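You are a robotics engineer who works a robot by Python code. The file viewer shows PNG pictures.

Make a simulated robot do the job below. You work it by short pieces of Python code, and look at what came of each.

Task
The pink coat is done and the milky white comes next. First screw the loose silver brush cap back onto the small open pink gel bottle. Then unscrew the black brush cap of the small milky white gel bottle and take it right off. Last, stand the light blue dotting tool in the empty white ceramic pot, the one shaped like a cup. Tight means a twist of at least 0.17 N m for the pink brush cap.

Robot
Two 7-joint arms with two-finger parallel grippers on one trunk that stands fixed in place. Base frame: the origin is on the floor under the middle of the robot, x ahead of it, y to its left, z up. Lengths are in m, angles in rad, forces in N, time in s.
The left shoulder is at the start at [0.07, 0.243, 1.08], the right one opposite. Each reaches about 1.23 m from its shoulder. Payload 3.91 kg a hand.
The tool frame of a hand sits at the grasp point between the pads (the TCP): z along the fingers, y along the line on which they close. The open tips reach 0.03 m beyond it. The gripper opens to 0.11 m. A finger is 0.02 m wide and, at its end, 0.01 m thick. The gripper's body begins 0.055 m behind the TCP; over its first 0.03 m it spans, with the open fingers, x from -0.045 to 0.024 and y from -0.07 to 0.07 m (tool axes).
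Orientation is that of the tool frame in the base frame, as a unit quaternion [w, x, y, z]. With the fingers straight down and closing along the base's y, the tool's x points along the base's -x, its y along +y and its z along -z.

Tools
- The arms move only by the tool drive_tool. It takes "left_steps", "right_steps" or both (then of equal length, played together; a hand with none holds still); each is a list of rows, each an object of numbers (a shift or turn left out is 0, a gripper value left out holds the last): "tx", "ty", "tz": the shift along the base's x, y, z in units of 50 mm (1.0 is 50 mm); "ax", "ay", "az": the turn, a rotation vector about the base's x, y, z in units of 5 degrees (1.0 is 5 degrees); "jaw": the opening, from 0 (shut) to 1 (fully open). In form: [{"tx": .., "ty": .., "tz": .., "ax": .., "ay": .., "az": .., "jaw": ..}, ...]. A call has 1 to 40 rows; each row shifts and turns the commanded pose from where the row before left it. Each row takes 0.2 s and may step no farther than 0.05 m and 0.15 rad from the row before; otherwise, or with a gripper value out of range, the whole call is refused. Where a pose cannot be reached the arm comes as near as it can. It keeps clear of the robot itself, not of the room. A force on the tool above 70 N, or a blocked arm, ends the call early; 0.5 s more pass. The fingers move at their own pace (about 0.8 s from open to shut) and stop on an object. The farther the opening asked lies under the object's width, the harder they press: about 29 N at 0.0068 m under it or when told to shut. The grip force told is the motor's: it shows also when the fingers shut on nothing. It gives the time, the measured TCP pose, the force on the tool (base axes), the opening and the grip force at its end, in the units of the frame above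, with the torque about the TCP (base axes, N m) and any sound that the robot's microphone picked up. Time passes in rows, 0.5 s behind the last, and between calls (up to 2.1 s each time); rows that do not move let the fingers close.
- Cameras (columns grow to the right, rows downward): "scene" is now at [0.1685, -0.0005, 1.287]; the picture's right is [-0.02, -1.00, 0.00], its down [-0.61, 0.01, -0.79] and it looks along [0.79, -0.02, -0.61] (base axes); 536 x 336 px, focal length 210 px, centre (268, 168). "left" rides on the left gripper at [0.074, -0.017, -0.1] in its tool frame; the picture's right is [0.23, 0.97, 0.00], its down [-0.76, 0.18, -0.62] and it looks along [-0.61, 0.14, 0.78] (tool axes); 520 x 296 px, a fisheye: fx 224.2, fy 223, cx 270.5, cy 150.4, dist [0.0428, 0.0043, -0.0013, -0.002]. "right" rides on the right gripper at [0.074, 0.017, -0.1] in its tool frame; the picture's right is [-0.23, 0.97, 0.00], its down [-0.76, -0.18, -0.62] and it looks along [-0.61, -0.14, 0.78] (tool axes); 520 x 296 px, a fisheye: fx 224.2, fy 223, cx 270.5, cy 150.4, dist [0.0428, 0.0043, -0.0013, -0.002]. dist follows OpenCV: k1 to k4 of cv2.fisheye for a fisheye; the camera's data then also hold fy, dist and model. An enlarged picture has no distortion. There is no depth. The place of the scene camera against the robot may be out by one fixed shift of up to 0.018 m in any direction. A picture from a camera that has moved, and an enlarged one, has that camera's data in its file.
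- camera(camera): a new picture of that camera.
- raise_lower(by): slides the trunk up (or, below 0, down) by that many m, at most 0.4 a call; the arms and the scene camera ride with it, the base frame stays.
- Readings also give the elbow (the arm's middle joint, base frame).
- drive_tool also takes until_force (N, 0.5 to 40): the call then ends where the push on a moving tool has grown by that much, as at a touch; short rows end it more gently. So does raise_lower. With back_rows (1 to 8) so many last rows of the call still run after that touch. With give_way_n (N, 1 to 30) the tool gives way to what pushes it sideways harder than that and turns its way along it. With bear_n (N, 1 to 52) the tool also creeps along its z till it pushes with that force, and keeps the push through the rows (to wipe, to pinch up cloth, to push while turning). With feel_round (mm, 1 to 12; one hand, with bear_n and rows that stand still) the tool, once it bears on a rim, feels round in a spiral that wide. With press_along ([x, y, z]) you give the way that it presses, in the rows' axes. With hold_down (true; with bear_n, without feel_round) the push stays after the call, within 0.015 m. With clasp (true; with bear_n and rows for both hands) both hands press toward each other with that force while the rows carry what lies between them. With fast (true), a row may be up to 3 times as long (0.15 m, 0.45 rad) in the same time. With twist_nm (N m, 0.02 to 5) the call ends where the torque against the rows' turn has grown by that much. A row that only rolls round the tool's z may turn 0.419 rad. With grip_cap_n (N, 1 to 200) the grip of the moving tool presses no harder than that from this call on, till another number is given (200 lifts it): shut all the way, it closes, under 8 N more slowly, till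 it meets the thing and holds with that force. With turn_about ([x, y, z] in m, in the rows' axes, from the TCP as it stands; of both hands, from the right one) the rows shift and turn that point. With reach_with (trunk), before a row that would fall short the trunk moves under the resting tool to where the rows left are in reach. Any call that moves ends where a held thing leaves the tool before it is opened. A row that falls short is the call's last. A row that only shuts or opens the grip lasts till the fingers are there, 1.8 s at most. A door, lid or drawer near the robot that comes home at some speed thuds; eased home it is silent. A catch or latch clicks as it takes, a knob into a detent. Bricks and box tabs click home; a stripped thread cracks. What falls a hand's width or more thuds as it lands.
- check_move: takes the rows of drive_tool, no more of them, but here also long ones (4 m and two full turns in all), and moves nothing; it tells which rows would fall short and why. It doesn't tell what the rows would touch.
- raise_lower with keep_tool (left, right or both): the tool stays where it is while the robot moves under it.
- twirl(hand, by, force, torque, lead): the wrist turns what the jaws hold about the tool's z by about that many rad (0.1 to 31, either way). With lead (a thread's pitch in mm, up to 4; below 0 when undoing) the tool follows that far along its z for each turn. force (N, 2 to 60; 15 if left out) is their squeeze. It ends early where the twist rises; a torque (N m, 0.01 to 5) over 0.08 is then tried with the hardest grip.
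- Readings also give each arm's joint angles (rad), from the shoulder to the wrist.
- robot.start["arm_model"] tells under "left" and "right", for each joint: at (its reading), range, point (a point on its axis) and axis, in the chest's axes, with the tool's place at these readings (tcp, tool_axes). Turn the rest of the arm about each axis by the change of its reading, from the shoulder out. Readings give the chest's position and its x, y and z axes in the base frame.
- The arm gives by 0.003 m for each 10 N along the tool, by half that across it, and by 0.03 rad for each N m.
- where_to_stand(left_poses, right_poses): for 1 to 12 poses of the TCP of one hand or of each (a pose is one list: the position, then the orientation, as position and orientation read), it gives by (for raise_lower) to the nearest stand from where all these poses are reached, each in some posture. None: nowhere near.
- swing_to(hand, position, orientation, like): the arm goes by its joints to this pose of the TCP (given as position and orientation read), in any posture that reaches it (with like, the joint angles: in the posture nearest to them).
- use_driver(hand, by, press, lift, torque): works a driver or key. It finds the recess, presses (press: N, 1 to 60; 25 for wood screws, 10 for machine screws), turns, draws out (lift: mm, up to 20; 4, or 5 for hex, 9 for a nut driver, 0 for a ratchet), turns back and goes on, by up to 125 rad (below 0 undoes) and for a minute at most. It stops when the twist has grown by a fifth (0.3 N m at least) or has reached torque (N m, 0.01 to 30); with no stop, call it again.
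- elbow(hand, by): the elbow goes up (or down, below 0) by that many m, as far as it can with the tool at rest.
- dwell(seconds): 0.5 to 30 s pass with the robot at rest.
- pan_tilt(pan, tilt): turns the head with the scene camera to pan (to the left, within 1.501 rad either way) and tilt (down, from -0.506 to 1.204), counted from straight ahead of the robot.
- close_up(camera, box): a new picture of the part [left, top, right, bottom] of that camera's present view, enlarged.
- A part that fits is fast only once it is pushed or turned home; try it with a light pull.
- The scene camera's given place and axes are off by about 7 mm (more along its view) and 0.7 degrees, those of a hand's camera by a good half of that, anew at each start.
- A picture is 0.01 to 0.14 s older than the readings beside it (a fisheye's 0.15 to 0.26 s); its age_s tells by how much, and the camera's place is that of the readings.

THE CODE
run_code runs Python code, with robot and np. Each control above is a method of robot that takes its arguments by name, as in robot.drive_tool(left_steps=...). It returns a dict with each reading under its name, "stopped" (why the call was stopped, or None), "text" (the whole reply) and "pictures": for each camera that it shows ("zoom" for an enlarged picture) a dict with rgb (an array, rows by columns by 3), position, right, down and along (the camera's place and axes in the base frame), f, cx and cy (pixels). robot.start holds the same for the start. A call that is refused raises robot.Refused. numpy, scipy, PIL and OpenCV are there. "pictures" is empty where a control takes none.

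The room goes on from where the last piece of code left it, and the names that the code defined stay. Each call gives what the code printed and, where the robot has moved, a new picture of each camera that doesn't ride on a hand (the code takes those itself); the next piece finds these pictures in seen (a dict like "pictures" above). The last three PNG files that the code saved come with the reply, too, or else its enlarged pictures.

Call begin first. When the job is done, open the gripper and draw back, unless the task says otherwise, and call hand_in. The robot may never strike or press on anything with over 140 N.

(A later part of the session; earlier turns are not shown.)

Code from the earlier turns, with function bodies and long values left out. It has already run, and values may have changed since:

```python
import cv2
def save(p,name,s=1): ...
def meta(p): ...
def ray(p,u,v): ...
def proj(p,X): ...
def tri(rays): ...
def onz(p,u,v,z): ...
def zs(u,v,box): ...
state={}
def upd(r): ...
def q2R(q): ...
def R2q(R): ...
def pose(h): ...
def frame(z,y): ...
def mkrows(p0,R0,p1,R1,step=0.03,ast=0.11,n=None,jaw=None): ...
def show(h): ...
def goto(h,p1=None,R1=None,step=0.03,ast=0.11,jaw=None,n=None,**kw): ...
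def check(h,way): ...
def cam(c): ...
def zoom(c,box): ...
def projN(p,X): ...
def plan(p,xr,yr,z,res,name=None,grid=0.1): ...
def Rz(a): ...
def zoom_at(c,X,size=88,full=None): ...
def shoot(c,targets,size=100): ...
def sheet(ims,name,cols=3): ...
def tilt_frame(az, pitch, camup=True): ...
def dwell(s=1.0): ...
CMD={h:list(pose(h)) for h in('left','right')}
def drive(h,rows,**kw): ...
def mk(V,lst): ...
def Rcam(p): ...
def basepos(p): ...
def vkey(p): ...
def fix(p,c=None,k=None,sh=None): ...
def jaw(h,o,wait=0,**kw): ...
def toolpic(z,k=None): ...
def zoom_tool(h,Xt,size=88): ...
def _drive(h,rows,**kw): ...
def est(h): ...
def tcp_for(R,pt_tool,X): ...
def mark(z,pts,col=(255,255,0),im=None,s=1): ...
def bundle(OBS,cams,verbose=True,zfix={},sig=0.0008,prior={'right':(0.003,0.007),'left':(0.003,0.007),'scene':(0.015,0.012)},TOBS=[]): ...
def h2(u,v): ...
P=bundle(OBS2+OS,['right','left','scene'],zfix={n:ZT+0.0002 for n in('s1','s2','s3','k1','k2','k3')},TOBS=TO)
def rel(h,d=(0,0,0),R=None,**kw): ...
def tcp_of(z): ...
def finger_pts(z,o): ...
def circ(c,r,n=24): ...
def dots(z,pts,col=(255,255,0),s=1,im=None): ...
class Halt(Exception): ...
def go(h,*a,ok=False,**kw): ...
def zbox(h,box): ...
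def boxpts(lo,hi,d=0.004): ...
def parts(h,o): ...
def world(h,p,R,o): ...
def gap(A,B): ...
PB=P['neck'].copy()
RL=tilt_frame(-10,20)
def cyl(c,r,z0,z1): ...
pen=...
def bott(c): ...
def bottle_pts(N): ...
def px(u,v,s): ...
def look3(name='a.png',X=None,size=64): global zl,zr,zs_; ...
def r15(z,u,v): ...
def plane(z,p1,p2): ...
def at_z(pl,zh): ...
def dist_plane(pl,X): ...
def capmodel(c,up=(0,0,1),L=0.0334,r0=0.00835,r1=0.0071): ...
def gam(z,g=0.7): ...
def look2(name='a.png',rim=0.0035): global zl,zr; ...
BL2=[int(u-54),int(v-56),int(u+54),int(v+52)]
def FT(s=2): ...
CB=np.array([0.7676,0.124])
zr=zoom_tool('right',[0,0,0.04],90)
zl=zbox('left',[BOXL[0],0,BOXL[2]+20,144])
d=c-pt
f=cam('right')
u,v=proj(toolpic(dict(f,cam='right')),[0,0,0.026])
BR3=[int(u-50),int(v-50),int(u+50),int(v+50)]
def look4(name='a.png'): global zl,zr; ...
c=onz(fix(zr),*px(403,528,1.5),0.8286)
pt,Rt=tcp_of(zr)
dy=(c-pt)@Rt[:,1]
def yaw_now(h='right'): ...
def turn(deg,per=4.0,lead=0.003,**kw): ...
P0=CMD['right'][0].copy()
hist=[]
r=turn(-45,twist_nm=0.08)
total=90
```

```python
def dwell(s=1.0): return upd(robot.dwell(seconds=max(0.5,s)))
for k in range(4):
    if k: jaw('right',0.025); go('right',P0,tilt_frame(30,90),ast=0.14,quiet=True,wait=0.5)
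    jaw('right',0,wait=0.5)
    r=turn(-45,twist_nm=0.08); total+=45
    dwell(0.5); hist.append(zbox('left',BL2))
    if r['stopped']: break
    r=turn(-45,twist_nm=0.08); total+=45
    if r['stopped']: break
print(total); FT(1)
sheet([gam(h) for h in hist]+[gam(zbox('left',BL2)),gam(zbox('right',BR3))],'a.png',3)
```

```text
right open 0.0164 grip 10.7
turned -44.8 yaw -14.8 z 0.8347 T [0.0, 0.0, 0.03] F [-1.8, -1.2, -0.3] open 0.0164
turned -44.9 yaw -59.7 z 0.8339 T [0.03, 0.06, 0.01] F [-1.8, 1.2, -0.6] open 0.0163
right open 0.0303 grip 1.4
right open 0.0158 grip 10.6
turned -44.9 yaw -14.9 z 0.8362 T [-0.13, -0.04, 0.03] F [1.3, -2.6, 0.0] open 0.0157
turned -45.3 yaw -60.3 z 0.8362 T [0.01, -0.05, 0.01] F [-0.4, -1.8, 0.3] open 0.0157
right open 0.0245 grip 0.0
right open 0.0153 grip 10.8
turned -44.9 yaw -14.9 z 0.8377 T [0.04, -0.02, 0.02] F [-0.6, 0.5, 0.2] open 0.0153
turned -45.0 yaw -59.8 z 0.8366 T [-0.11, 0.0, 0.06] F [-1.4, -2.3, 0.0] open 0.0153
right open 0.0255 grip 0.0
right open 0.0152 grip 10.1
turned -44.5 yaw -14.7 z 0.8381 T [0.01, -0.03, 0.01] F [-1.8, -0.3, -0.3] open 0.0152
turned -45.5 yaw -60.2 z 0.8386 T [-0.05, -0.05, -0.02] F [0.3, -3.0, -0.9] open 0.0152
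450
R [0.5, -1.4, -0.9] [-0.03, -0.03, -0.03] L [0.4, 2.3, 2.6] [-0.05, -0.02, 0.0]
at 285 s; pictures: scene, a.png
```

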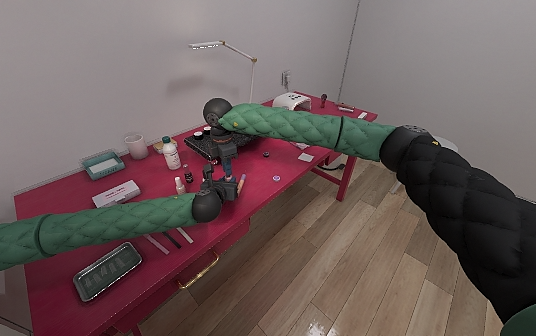

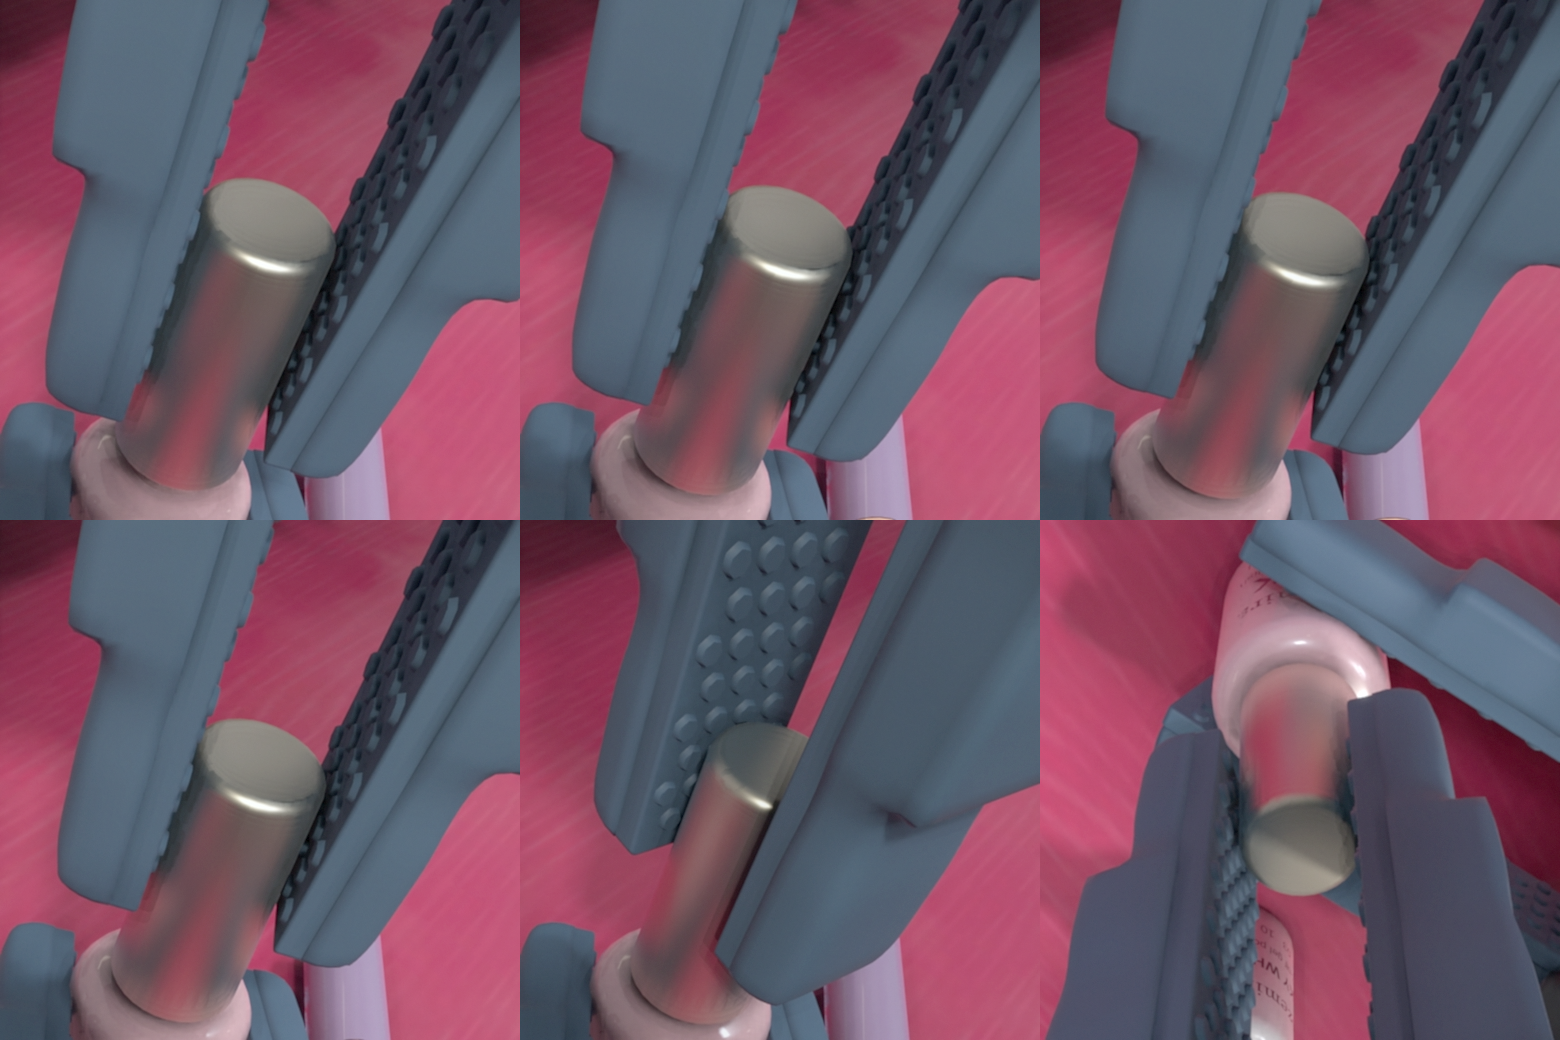

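```python
def sync(h):
    p,R=est(h); CMD[h]=[p,R]; return p
jaw('right',0.026); go('right',None,tilt_frame(30,90),ast=0.14,quiet=True,wait=0.6)
print(sync('right')); go('right',[CB[0],CB[1],0.829],tilt_frame(30,90),step=0.003,until_force=4,wait=0.6); print(est('right')[0])
jaw('right',0,grip_cap_n=20,wait=0.5); FT(1)
for i in range(3):
    r=turn(-30,per=2.5,twist_nm=0.08); total+=30
    if r['stopped']: break
FT(1); look4()
```

```text
right open 0.0258 grip 0.1
[0.768  0.1248 0.8391]
right p [0.7677 0.1223 0.8297] z [ 0.0042  0.0074 -1.    ] y [ 0.5041 -0.8637 -0.0042] F [0.0, -1.4, -0.4] T [0.01, 0.0, -0.03] open 0.0258 g 0.1
[0.7672 0.1224 0.8298]
right open 0.016 grip 17.0
R [0.3, -0.3, -0.6] [0.02, 0.0, 0.0] L [1.6, 1.0, 0.0] [-0.05, 0.03, 0.03]
turned -29.9 yaw 0.3 z 0.8297 T [0.05, 0.08, 0.06] F [-1.1, 0.8, -0.5] open 0.016
turned -30.3 yaw -29.9 z 0.8293 T [0.01, -0.03, 0.04] F [-1.3, 3.2, 1.0] open 0.016
STOPPED stopped in row 4 (right hand): the torque grew by the amount asked; the commanded pose is now the measured one
  | stopped in row 4 (right hand): the torque grew by the amount asked; the commanded pose is now the measured one
turned -7.7 yaw -37.6 z 0.8297 T [0.01, 0.01, -0.06] F [-0.8, 0.6, 0.0] open 0.016
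R [0.7, 0.5, 0.0] [0.02, 0.01, -0.01] L [-0.2, -0.4, 0.5] [-0.02, 0.0, 0.05]
at 302 s; pictures: scene, a.png
```

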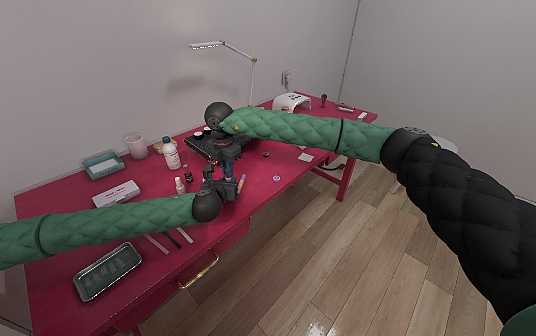

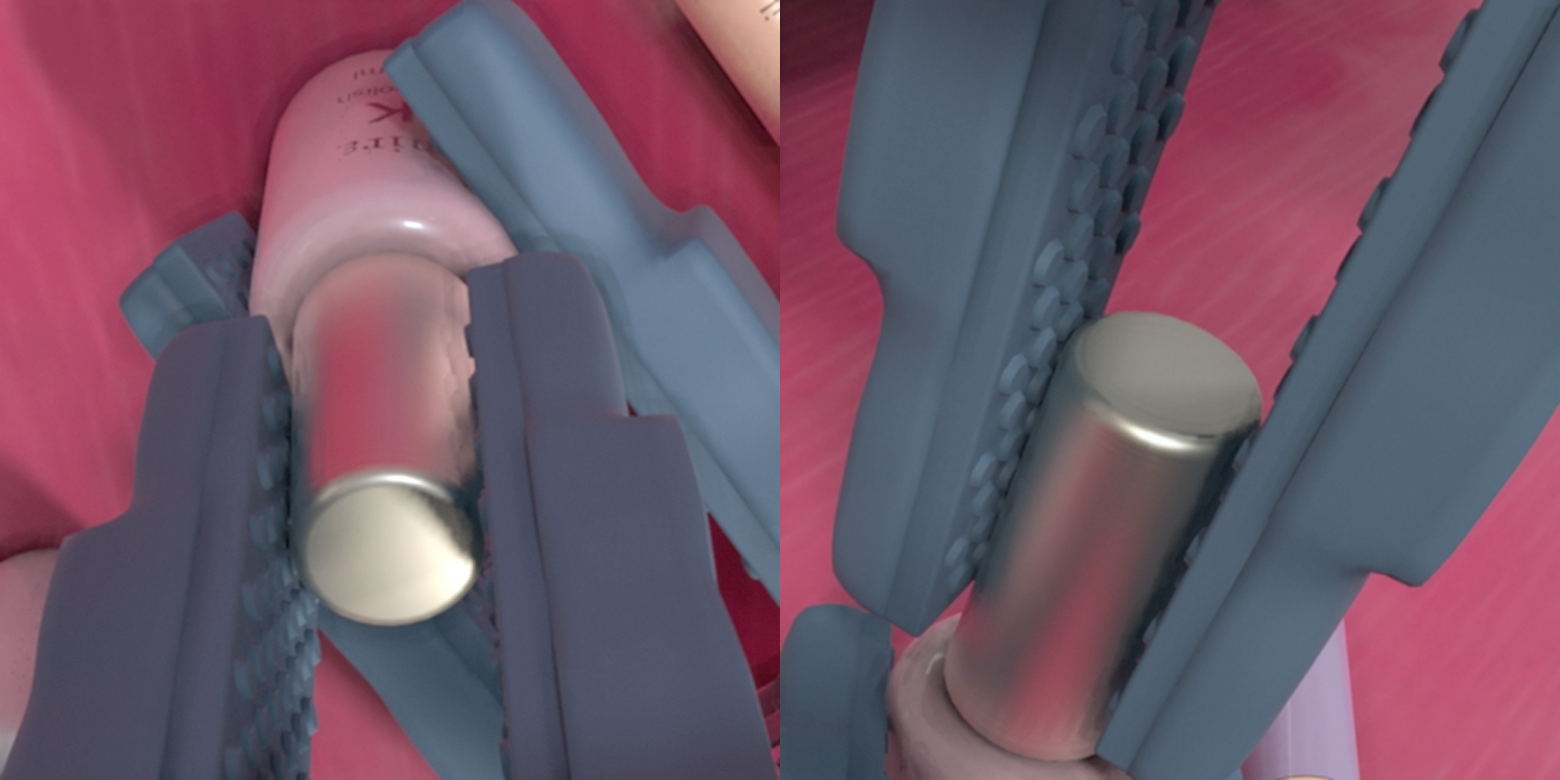

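```python
def meanT(n=6):
    a=[]
    for i in range(n):
        dwell(0.5); pl_,Rl_=pose('left'); pr_,Rr_=pose('right'); c=np.array([CB[0],CB[1],0.79])
        Tl=np.array(state['left_torque'])+np.cross(pl_-c,state['left_force']); Tr=np.array(state['right_torque'])+np.cross(pr_-c,state['right_force'])
        a.append([Tr[2],Tl[2],*state['right_force']])
    a=np.array(a); m=a.mean(0); print('   Tz right %.3f left %.3f  F'%(m[0],m[1]),np.round(m[2:],1),'yaw %.1f'%yaw_now(),'open',state['right_opening'],state['left_opening']); return m
jaw('right',0.026); sync('right'); go('right',[CB[0],CB[1],0.829],tilt_frame(20,90),ast=0.14,quiet=True,wait=0.6)
m0=meanT(10)
jaw('right',0,grip_cap_n=200,wait=0.5); meanT()
for i in range(6):
    r=drive('right',[dict(az=-1.5/5)]*2); m=meanT(5)
    if m[0]-m0[0]>0.12 or r['stopped']: break
look4()
```

```text
right open 0.0262 grip 0.1
   Tz right 0.005 left 0.005  F [-0.1  0.2 -0.1] yaw 19.8 open 0.0262 0.0245
right open 0.0167 grip 28.9
   Tz right -0.022 left 0.026  F [ 1.2 -2.6  0.1] yaw 19.6 open 0.0167 0.0245
   Tz right 0.033 left -0.040  F [ 0.2 -2.8 -0.2] yaw 17.4 open 0.0166 0.0245
   Tz right -0.008 left -0.006  F [ 0.5 -3.  -0.1] yaw 14.1 open 0.016 0.0245
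   Tz right 0.016 left -0.020  F [ 0.8 -3.6  0.1] yaw 10.9 open 0.0159 0.0245
   Tz right 0.127 left -0.134  F [ 1.5 -3.5  0.2] yaw 7.9 open 0.0158 0.0245
at 327 s; pictures: scene, a.png
```

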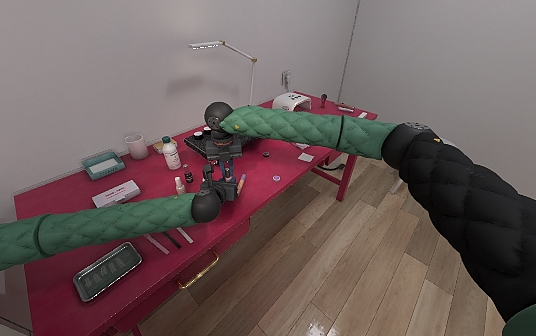

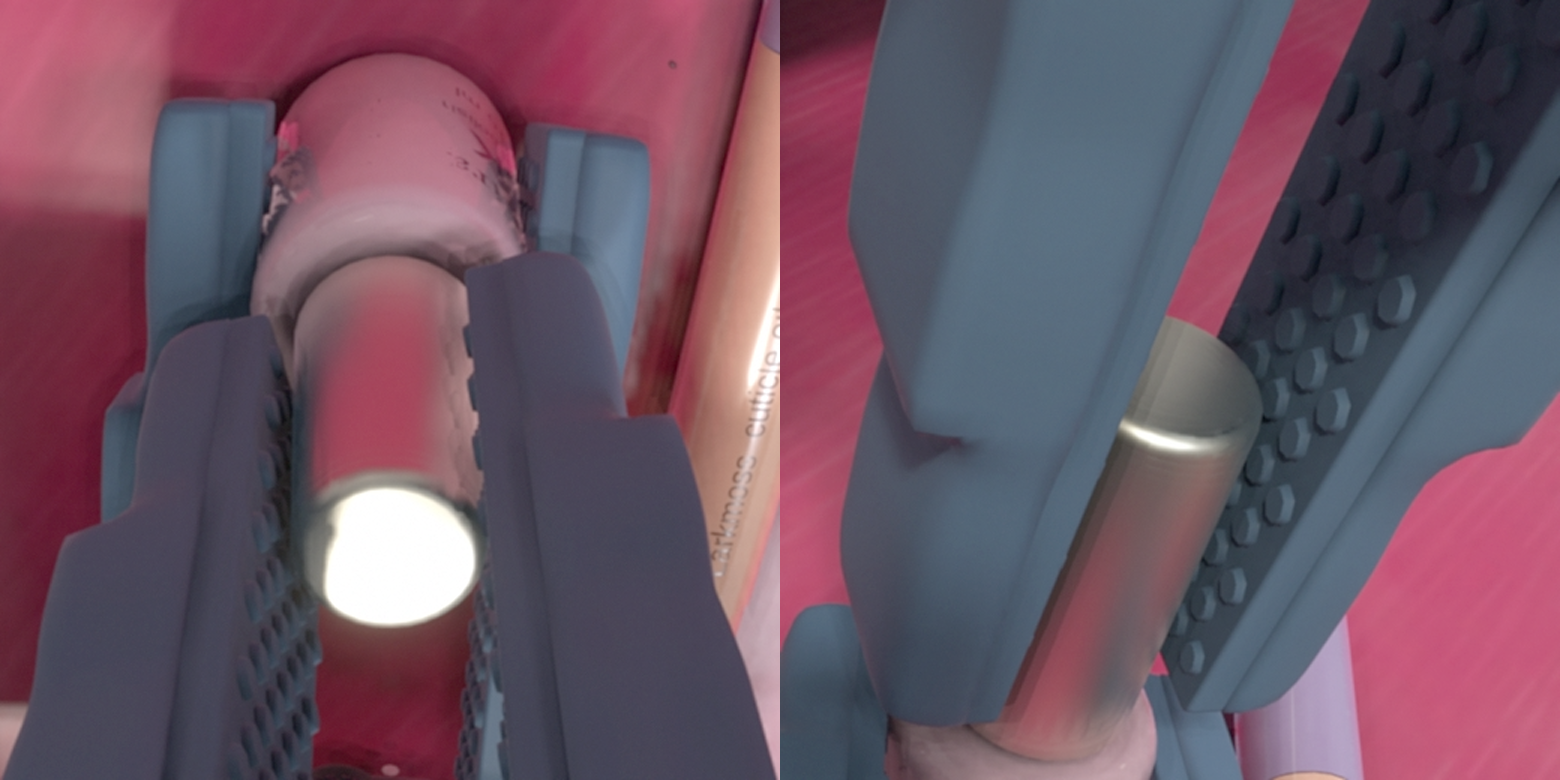

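```python
for i in range(10):
    r=drive('right',[dict(az=-0.75/5)]*2); m=meanT(5)
    if (m[0]-m[1])/2>0.225 or r['stopped']: break
look4()
```

```text
Tz right 0.152 left -0.142  F [ 3.3 -2.2 -0.2] yaw 6.4 open 0.0158 0.0245
   Tz right 0.169 left -0.167  F [ 1.7 -2.9  0.2] yaw 5.3 open 0.0158 0.0245
   Tz right 0.170 left -0.176  F [ 0.8 -2.9 -0.1] yaw 3.8 open 0.0158 0.0245
   Tz right 0.186 left -0.177  F [ 0.9 -3.1  0.1] yaw 2.4 open 0.0158 0.0245
   Tz right 0.203 left -0.191  F [ 2.  -3.5 -0.1] yaw 0.8 open 0.0158 0.0245
   Tz right 0.214 left -0.214  F [ 0.3 -5.1  0.1] yaw -0.8 open 0.0158 0.0245
   Tz right 0.231 left -0.216  F [ 3.  -2.8  0.2] yaw -2.2 open 0.0159 0.0245
   Tz right 0.248 left -0.248  F [ 2.3 -2.9 -0.1] yaw -3.9 open 0.0159 0.0245
at 353 s; pictures: scene, a.png
```

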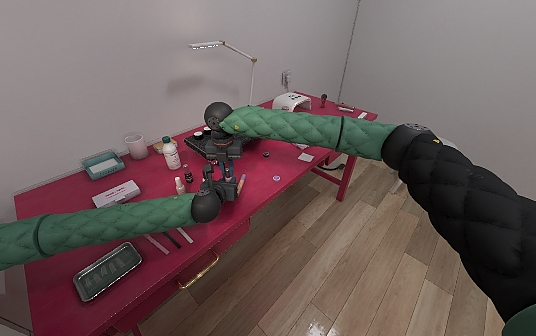

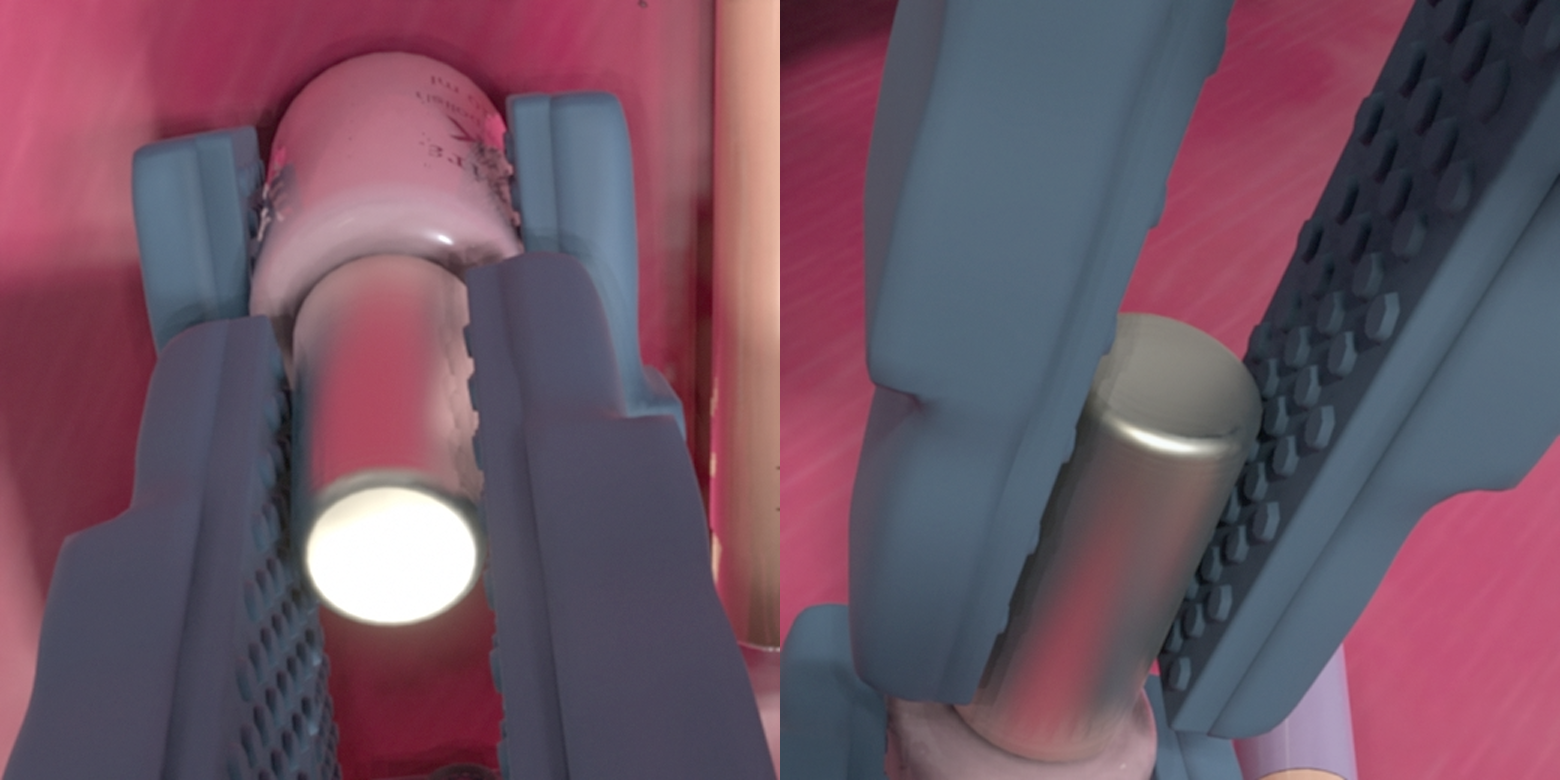

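```python
jaw('right',0.03,wait=0.5); sync('right')
rel('right',[0,0,0.05],step=0.01,until_force=5,quiet=True)
go('right',[0.80,0.03,0.92],tilt_frame(-10,90),step=0.02,wait=0.5)
za=zbox('left',BL2)
jaw('left',0.037,wait=0.8); sync('left')
zb=zbox('left',BL2)
rel('left',-RL[:,2]*0.04+[0,0,0.004],step=0.005,until_force=4,quiet=True)
rel('left',-RL[:,2]*0.025+[0,0,0.02],step=0.01,wait=0.8)
zc=zoom_at('left',[0.765,0.16,0.79],170)
sheet([gam(za),gam(zb),gam(zc)],'a.png')
```

```text
right open 0.0297 grip 0.0
right p [0.8003 0.0293 0.9191] z [ 0.0038 -0.0023 -1.    ] y [-0.1753 -0.9845  0.0016] F [-0.8, 0.2, -0.2] T [0.01, -0.04, -0.01] open 0.0297 g 0.1
left open 0.0367 grip 0.0
left p [0.6937 0.1353 0.8255] z [ 0.9246 -0.1676 -0.3421] y [-0.1764 -0.9843  0.0054] F [-0.3, 0.4, 1.0] T [-0.01, 0.02, -0.02] open 0.0367 g 0.0
at 365 s; pictures: scene, a.png
```

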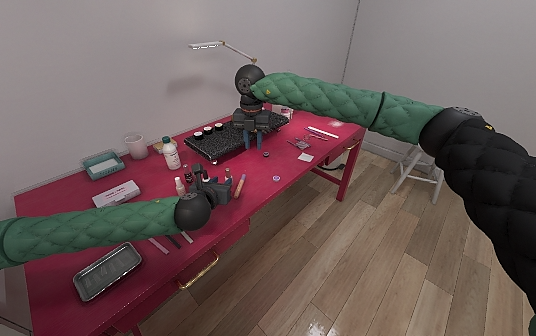

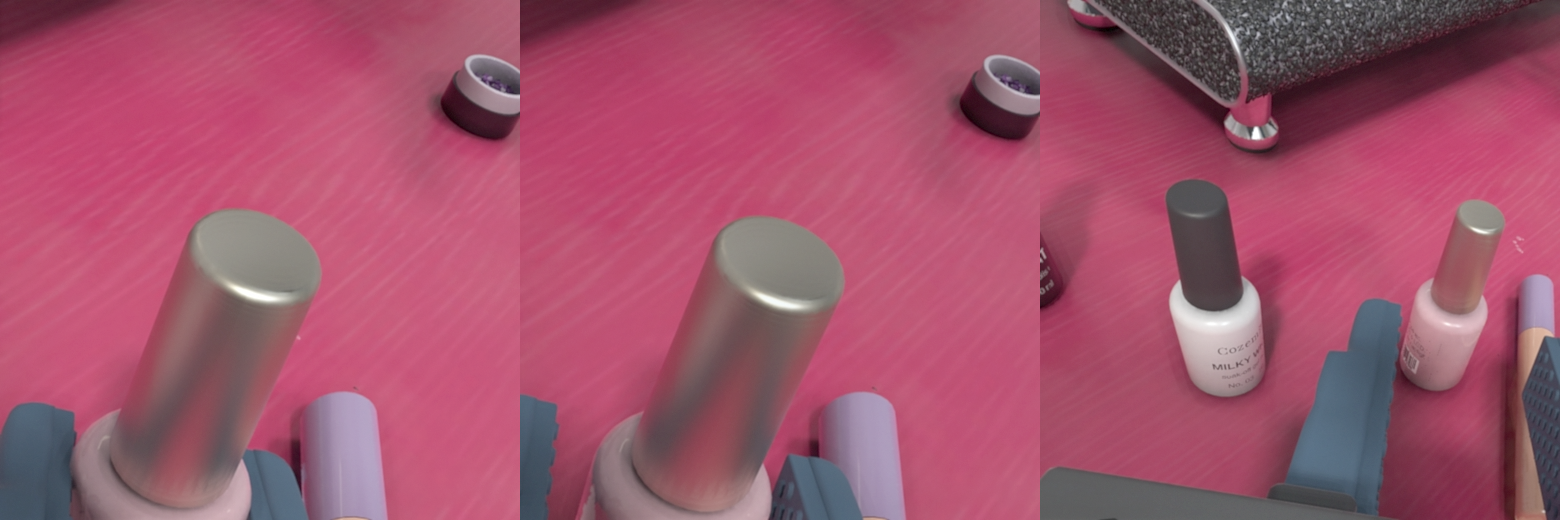

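```python
MB=P['milk'].copy()
OBST={'pen':pen,'pink':bott(PB),'base':bott(P['base']),'top':bott(P['top'])}
for az in(-10,-5,0,5,10):
    R_=tilt_frame(az,20); p_=tcp_for(R_,[0,0,0.015],[MB[0],MB[1],0.774])
    print(az,[gap(world('left',p_-R_[:,2]*b,R_,0.037),OBST) for b in(0,0.02,0.04)])
RL=tilt_frame(3,20); pL=tcp_for(RL,[0,0,0.015],[MB[0],MB[1],0.774])
check('left',[(pL-RL[:,2]*0.07+[0,0,0.025],RL),(pL,RL)])
go('left',CMD['left'][0]+[-0.015,0,0.012],quiet=True)
go('left',pL-RL[:,2]*0.075+[0,0,0.025],RL,step=0.015,quiet=True)
go('left',pL-RL[:,2]*0.04+[0,0,0.002],RL,step=0.008,until_force=5,wait=1)
print(state['left_elbow'])
zl=zoom_at('left',[MB[0],MB[1],0.79],130)
def closed_pts(N): return circ([N[0],N[1],0.8228],0.0065)+circ([*N[:2],0.784],0.0135)+circ([*N[:2],0.753],0.0135)
sheet([dots(zl,closed_pts(MB),s=1.5),cv2.resize(zoom_at('scene',pL,90)['rgb'],None,fx=1.45,fy=1.45)],'a.png',2)
```

```text
-10 [(0.0046, 'rail', 'base'), (0.0191, 'rail', 'base'), (0.0263, 'f-1', 'base')]
-5 [(0.0117, 'rail', 'base'), (0.0268, 'rail', 'base'), (0.0306, 'f-1', 'base')]
0 [(0.019, 'rail', 'base'), (0.0342, 'f-1', 'base'), (0.0343, 'f-1', 'base')]
5 [(0.0264, 'rail', 'base'), (0.0357, 'f1', 'pink'), (0.038, 'f-1', 'base')]
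10 [(0.0311, 'rail', 'pen'), (0.0333, 'f1', 'pink'), (0.0387, 'f1', 'pink')]
every row is in reach
left p [0.7084 0.1991 0.7969] z [ 0.9409  0.0531 -0.3344] y [ 0.0555 -0.9985 -0.0024] F [0.2, -0.4, 0.3] T [-0.02, -0.01, 0.01] open 0.0367 g 0.1
[0.359, 0.6568, 0.8943]
at 370 s; pictures: scene, a.png
```

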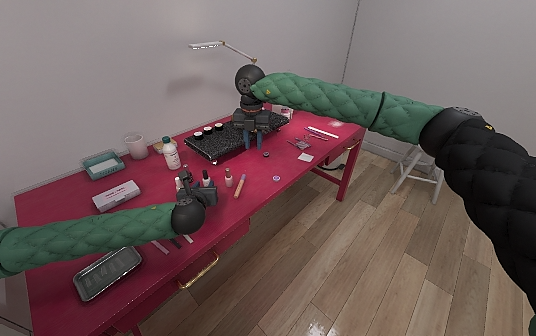

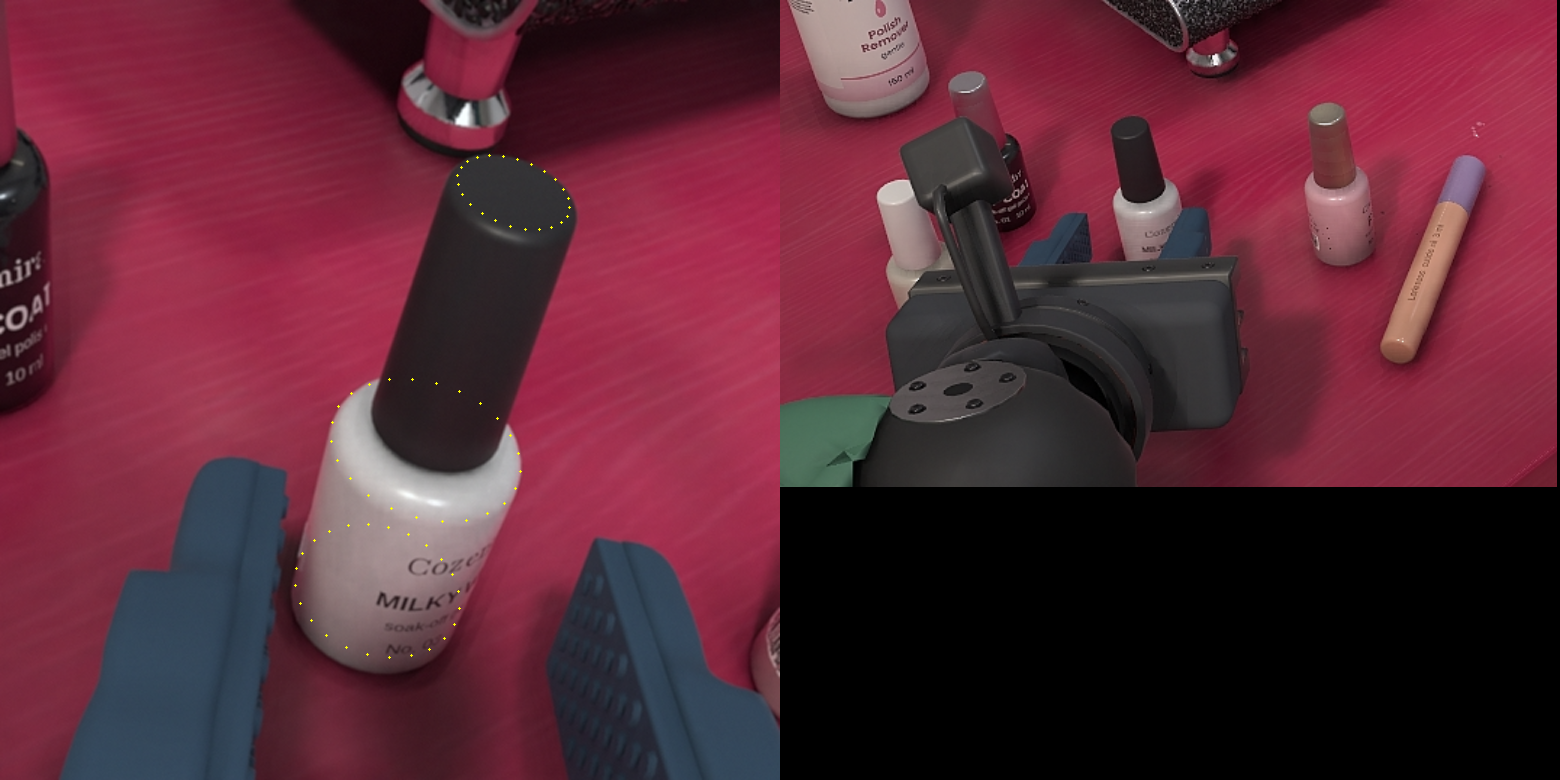

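```python
Nn=onz(fix(zl),*px(512,193,1.5),0.8228); pt,Rt=tcp_of(zl); print(Nn)
d=tcp_for(Rt,[0,0,0.015],[Nn[0],Nn[1],0.774])-pt; print(d)
lat=RL[:,1]*(d@RL[:,1])
rel('left',lat,quiet=True); rel('left',d-lat,step=0.004,until_force=4,wait=1)
zl=zbox('left',BL2); print(tcp_of(zl)[0])
pt,Rt=tcp_of(zl); cc=pt+Rt@[0,0,0.015]
sheet([dots(gam(zl),closed_pts(cc),s=1.5),dots(zoom_at('left',[MB[0],MB[1],0.78],130),closed_pts(cc),s=1.5)],'a.png',2); print(cc)
```

```text
[0.76   0.2018 0.8228]
[ 0.0383  0.0025 -0.0176]
left p [0.7476 0.2015 0.7778] z [ 0.9409  0.0531 -0.3344] y [ 0.0555 -0.9985 -0.0024] F [0.1, 0.6, -0.4] T [0.0, -0.02, -0.03] open 0.0367 g 0.0
[0.7471 0.2016 0.7773]
[0.7612 0.2024 0.7723]
at 375 s; pictures: scene, a.png
```

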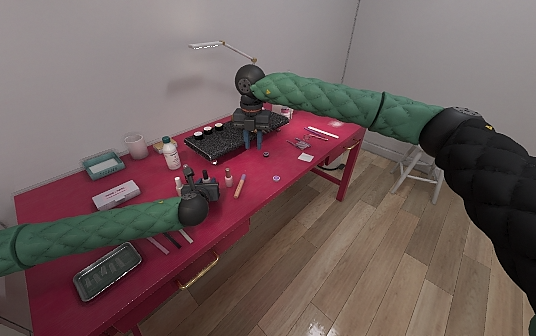

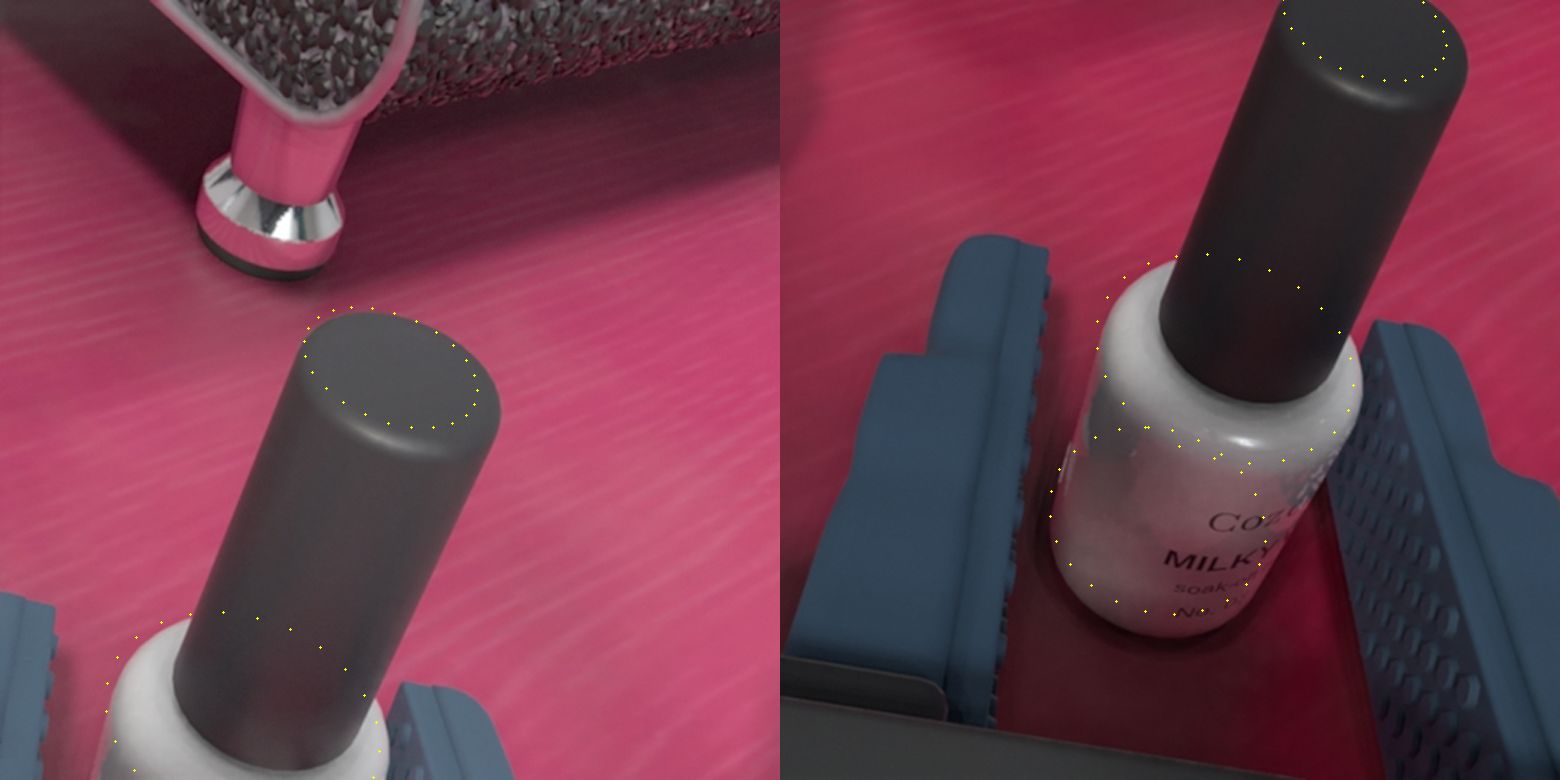

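```python
rel('left',RL[:,1]*0.0005,quiet=True)
jaw('left',0,grip_cap_n=6,wait=0.6); jaw('left',0,grip_cap_n=200,wait=0.6); show('left')
CB=np.array([MB[0],MB[1]])
WL=world('left',*est('left'),0.025)
for az in range(-60,61,15):
    Rv=tilt_frame(az,90); A=world('right',[CB[0],CB[1],0.827],Rv,0.024); B={k:v for k,v in A.items() if k[0]!='f'}; print(az,gap(B,WL),gap(A,WL)[0],end=';')
check('right',[([CB[0],CB[1],0.90],tilt_frame(-45,90)),([CB[0],CB[1],0.827],tilt_frame(-45,90)),([CB[0],CB[1],0.827],tilt_frame(40,90))])
go('right',[0.785,0.13,0.91],tilt_frame(-30,90),step=0.02,quiet=True)
go('right',[CB[0],CB[1],0.90],tilt_frame(-45,90),step=0.015,quiet=True)
go('right',[CB[0],CB[1],0.862],tilt_frame(-45,90),step=0.008,wait=1)
print(state['right_elbow'],state['right_joint angles'])
zr=zoom_tool('right',[0,0,0.04],90); zl=zbox('left',BL2)
sheet([dots(gam(zr),closed_pts(MB),s=1.5),dots(gam(zl),closed_pts(MB),s=1.5)],'a.png',2)
```

```text
left open 0.0272 grip 4.8
left open 0.0263 grip 26.6
left p [0.7481 0.2015 0.7786] z [ 0.9395  0.0526 -0.3386] y [ 0.056  -0.9984  0.0003] F [-1.1, 0.2, 0.4] T [0.03, 0.01, 0.02] open 0.0263 g 26.6
-60 (0.0139, 'rail', 'cam') 0.0044;-45 (0.022, 'bump', 'cam') 0.0044;-30 (0.0188, 'bump', 'cam') 0.0039;-15 (0.0236, 'bump', 'cam') 0.0053;0 (0.0252, 'bump', 'cam') 0.007;15 (0.0214, 'bump', 'cam') 0.006;30 (0.0191, 'bump', 'cam') 0.0045;45 (0.0124, 'rail', 'cam') 0.0041;60 (0.0054, 'rail', 'cam') 0.0046;every row is in reach
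right p [0.7595 0.2026 0.86  ] z [-0.0049 -0.0066 -1.    ] y [-0.7061 -0.708   0.0082] F [0.0, -0.5, -0.3] T [-0.02, -0.02, 0.0] open 0.0297 g 0.1
[0.6083, -0.2798, 1.022] [1.45, 0.134, -1.468, 1.499, -1.703, 1.649, 2.138]
at 384 s; pictures: scene, a.png
```

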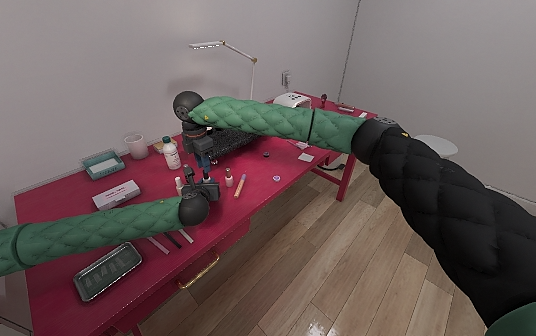

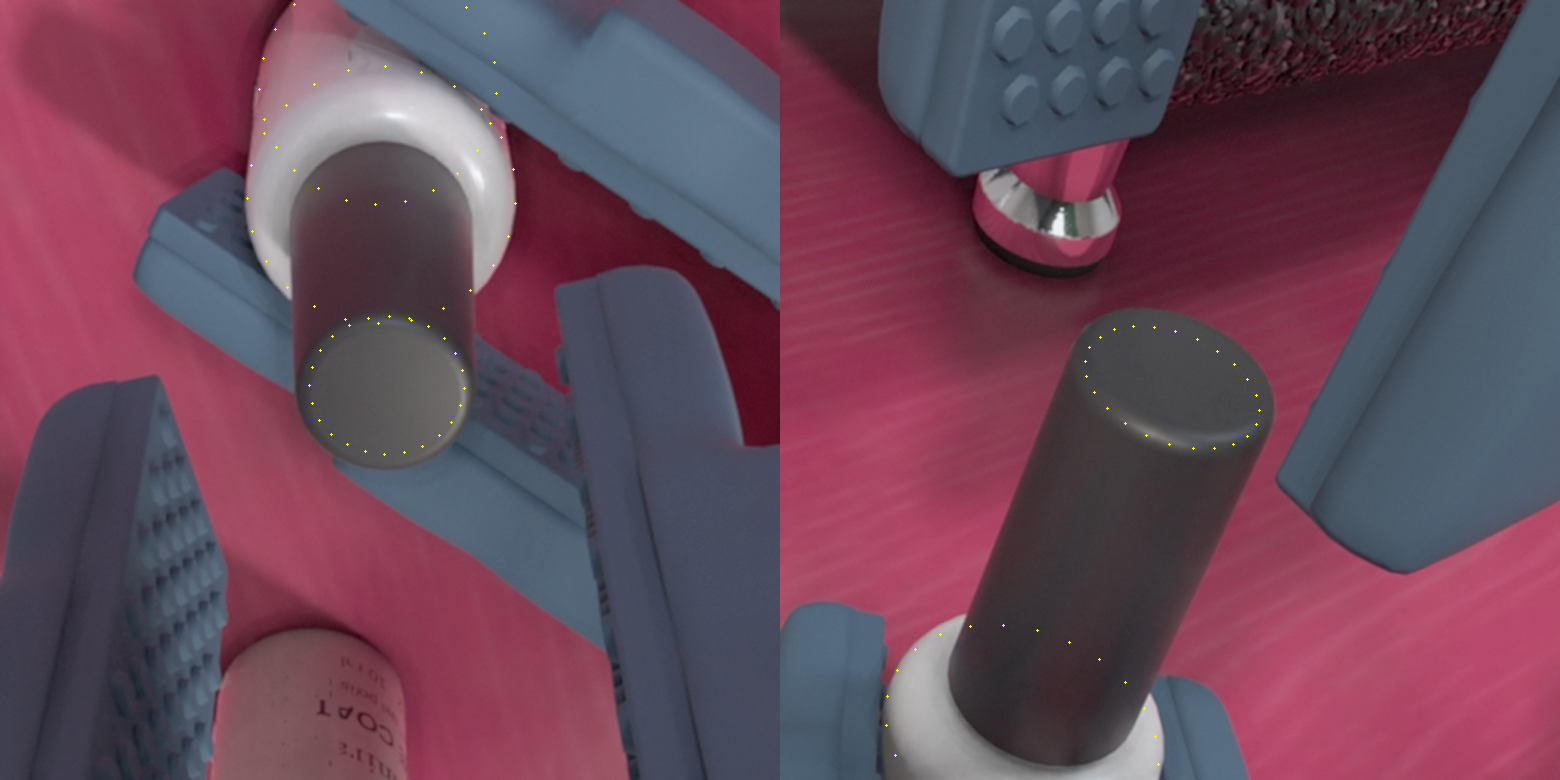

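```python
c=onz(fix(zr),*px(384,391,1.5),0.8225); pt,Rt=tcp_of(zr); d=c-pt; d[2]=0.829-pt[2]; print(d)
rel('right',[d[0],d[1],0],quiet=True); rel('right',[0,0,d[2]],step=0.004,until_force=4,wait=0.6); print(est('right')[0])
jaw('right',0,grip_cap_n=200,wait=0.5); meanT(3)
za=zbox('right',BR3)
for i in range(7):
    r=drive('right',[dict(az=2/5)]*2,twist_nm=0.5); m=meanT(2)
    if r['stopped']: break
look4()
```

```text
[-0.0005  0.     -0.031 ]
right p [0.7612 0.2014 0.8293] z [-0.0049 -0.0066 -1.    ] y [-0.7061 -0.708   0.0082] F [0.3, 0.2, 0.3] T [-0.02, 0.01, -0.01] open 0.0297 g 0.1
[0.7616 0.2016 0.8296]
right open 0.0169 grip 28.6
   Tz right -0.007 left -0.008  F [ 0.2 -0.4  0.6] yaw -45.0 open 0.0169 0.0263
   Tz right -0.205 left 0.222  F [ 2.7  0.2 -0.2] yaw -41.5 open 0.017 0.0263
   Tz right -0.161 left 0.177  F [ 2.   0.8 -0.4] yaw -37.6 open 0.017 0.0263
   Tz right -0.127 left 0.145  F [ 0.7  0.8 -3. ] yaw -33.4 open 0.0169 0.0263
   Tz right -0.100 left 0.107  F [ 1.1  0.2 -2.3] yaw -29.3 open 0.0168 0.0263
   Tz right -0.070 left 0.072  F [-0.4  0.5 -1.8] yaw -25.4 open 0.0164 0.0263
   Tz right -0.009 left -0.014  F [ 2.4  0.6 -2.8] yaw -21.6 open 0.0162 0.0263
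   Tz right -0.005 left 0.007  F [ 1.   1.2 -1.4] yaw -17.4 open 0.0158 0.0263
at 403 s; pictures: scene, a.png
```

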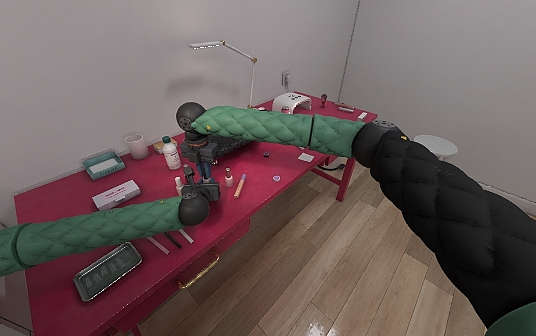

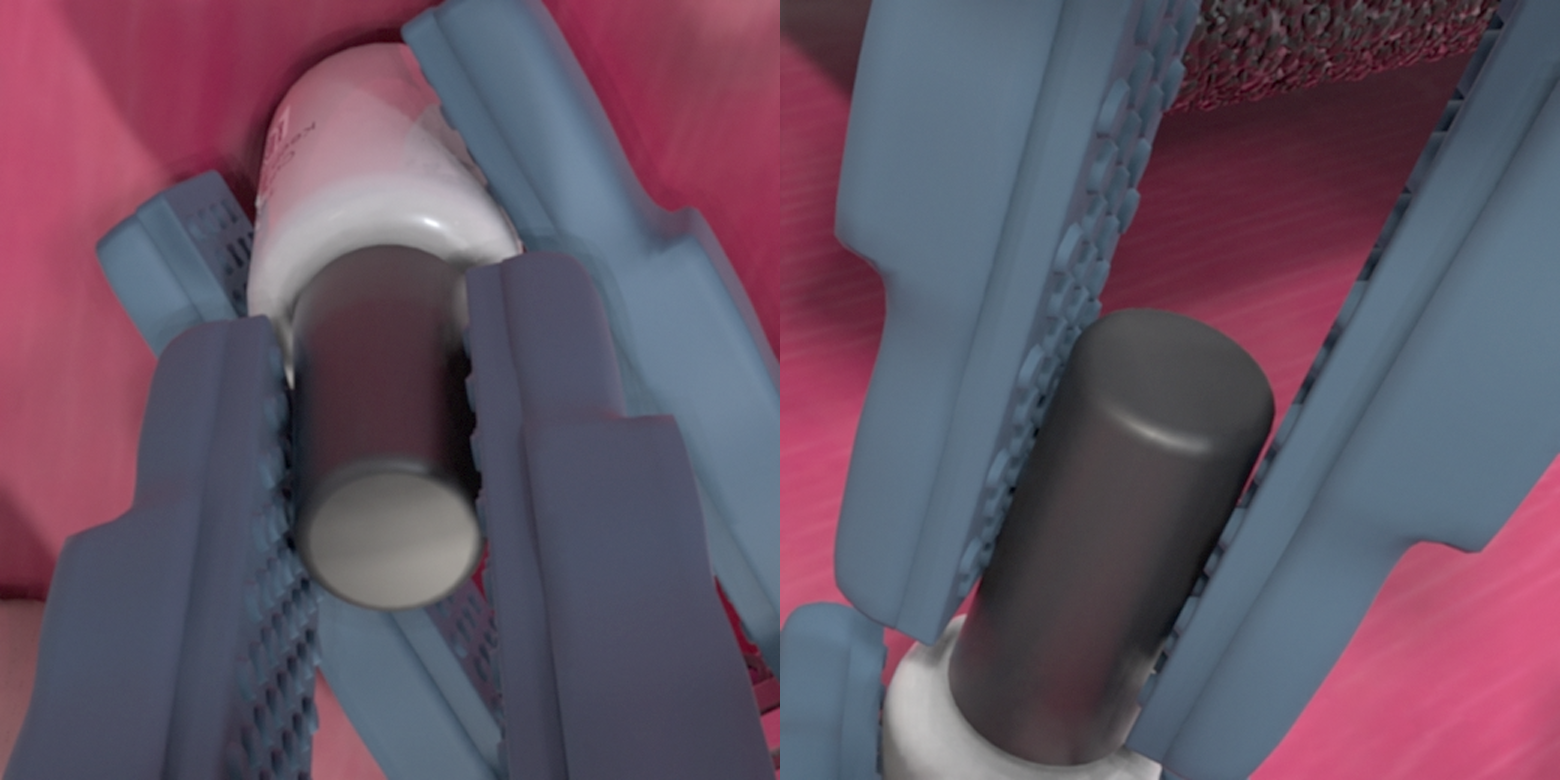

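```python
tot=27.6
r=turn(57,per=5,twist_nm=0.2); tot+=57
hist=[]
for k in range(4):
    jaw('right',0.026); sync('right')
    go('right',[CB[0],CB[1],0.829+tot/360*0.003],tilt_frame(-45,90),ast=0.14,quiet=True,wait=0.5)
    hist.append(zbox('left',BL2))
    jaw('right',0,grip_cap_n=14,wait=0.5)
    r=turn(85,per=5,twist_nm=0.2); tot+=85
    if r['stopped']: break
print(tot); FT(1)
sheet([gam(h) for h in hist]+[gam(zbox('left',BL2)),gam(zbox('right',BR3))],'a.png',3)
```

```text
STOPPED stopped in row 3 (right hand): the torque grew by the amount asked; the commanded pose is now the measured one
  | stopped in row 3 (right hand): the torque grew by the amount asked; the commanded pose is now the measured one
turned 5.5 yaw -11.8 z 0.8304 T [0.01, -0.01, 0.06] F [0.8, 1.3, 0.1] open 0.0158
right open 0.0257 grip 0.1
right open 0.0171 grip 13.1
turned 84.7 yaw 39.9 z 0.8303 T [-0.04, -0.02, -0.14] F [-0.2, 0.3, 1.1] open 0.0167
right open 0.0253 grip 0.1
right open 0.0169 grip 13.1
turned 84.7 yaw 40.0 z 0.831 T [0.05, 0.0, -0.14] F [0.0, 2.9, 2.2] open 0.0168
right open 0.0255 grip 0.1
right open 0.0165 grip 13.2
turned 84.7 yaw 40.1 z 0.8329 T [-0.05, -0.01, -0.12] F [0.6, -0.9, 0.7] open 0.0164
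right open 0.0266 grip 0.1
right open 0.017 grip 12.5
turned 84.8 yaw 39.9 z 0.833 T [-0.06, -0.01, -0.16] F [1.2, -1.7, 1.7] open 0.0165
424.6
R [0.0, -1.4, 2.3] [-0.07, -0.02, -0.13] L [0.1, -0.1, -2.0] [-0.01, 0.0, 0.11]
at 445 s; pictures: scene, a.png
```

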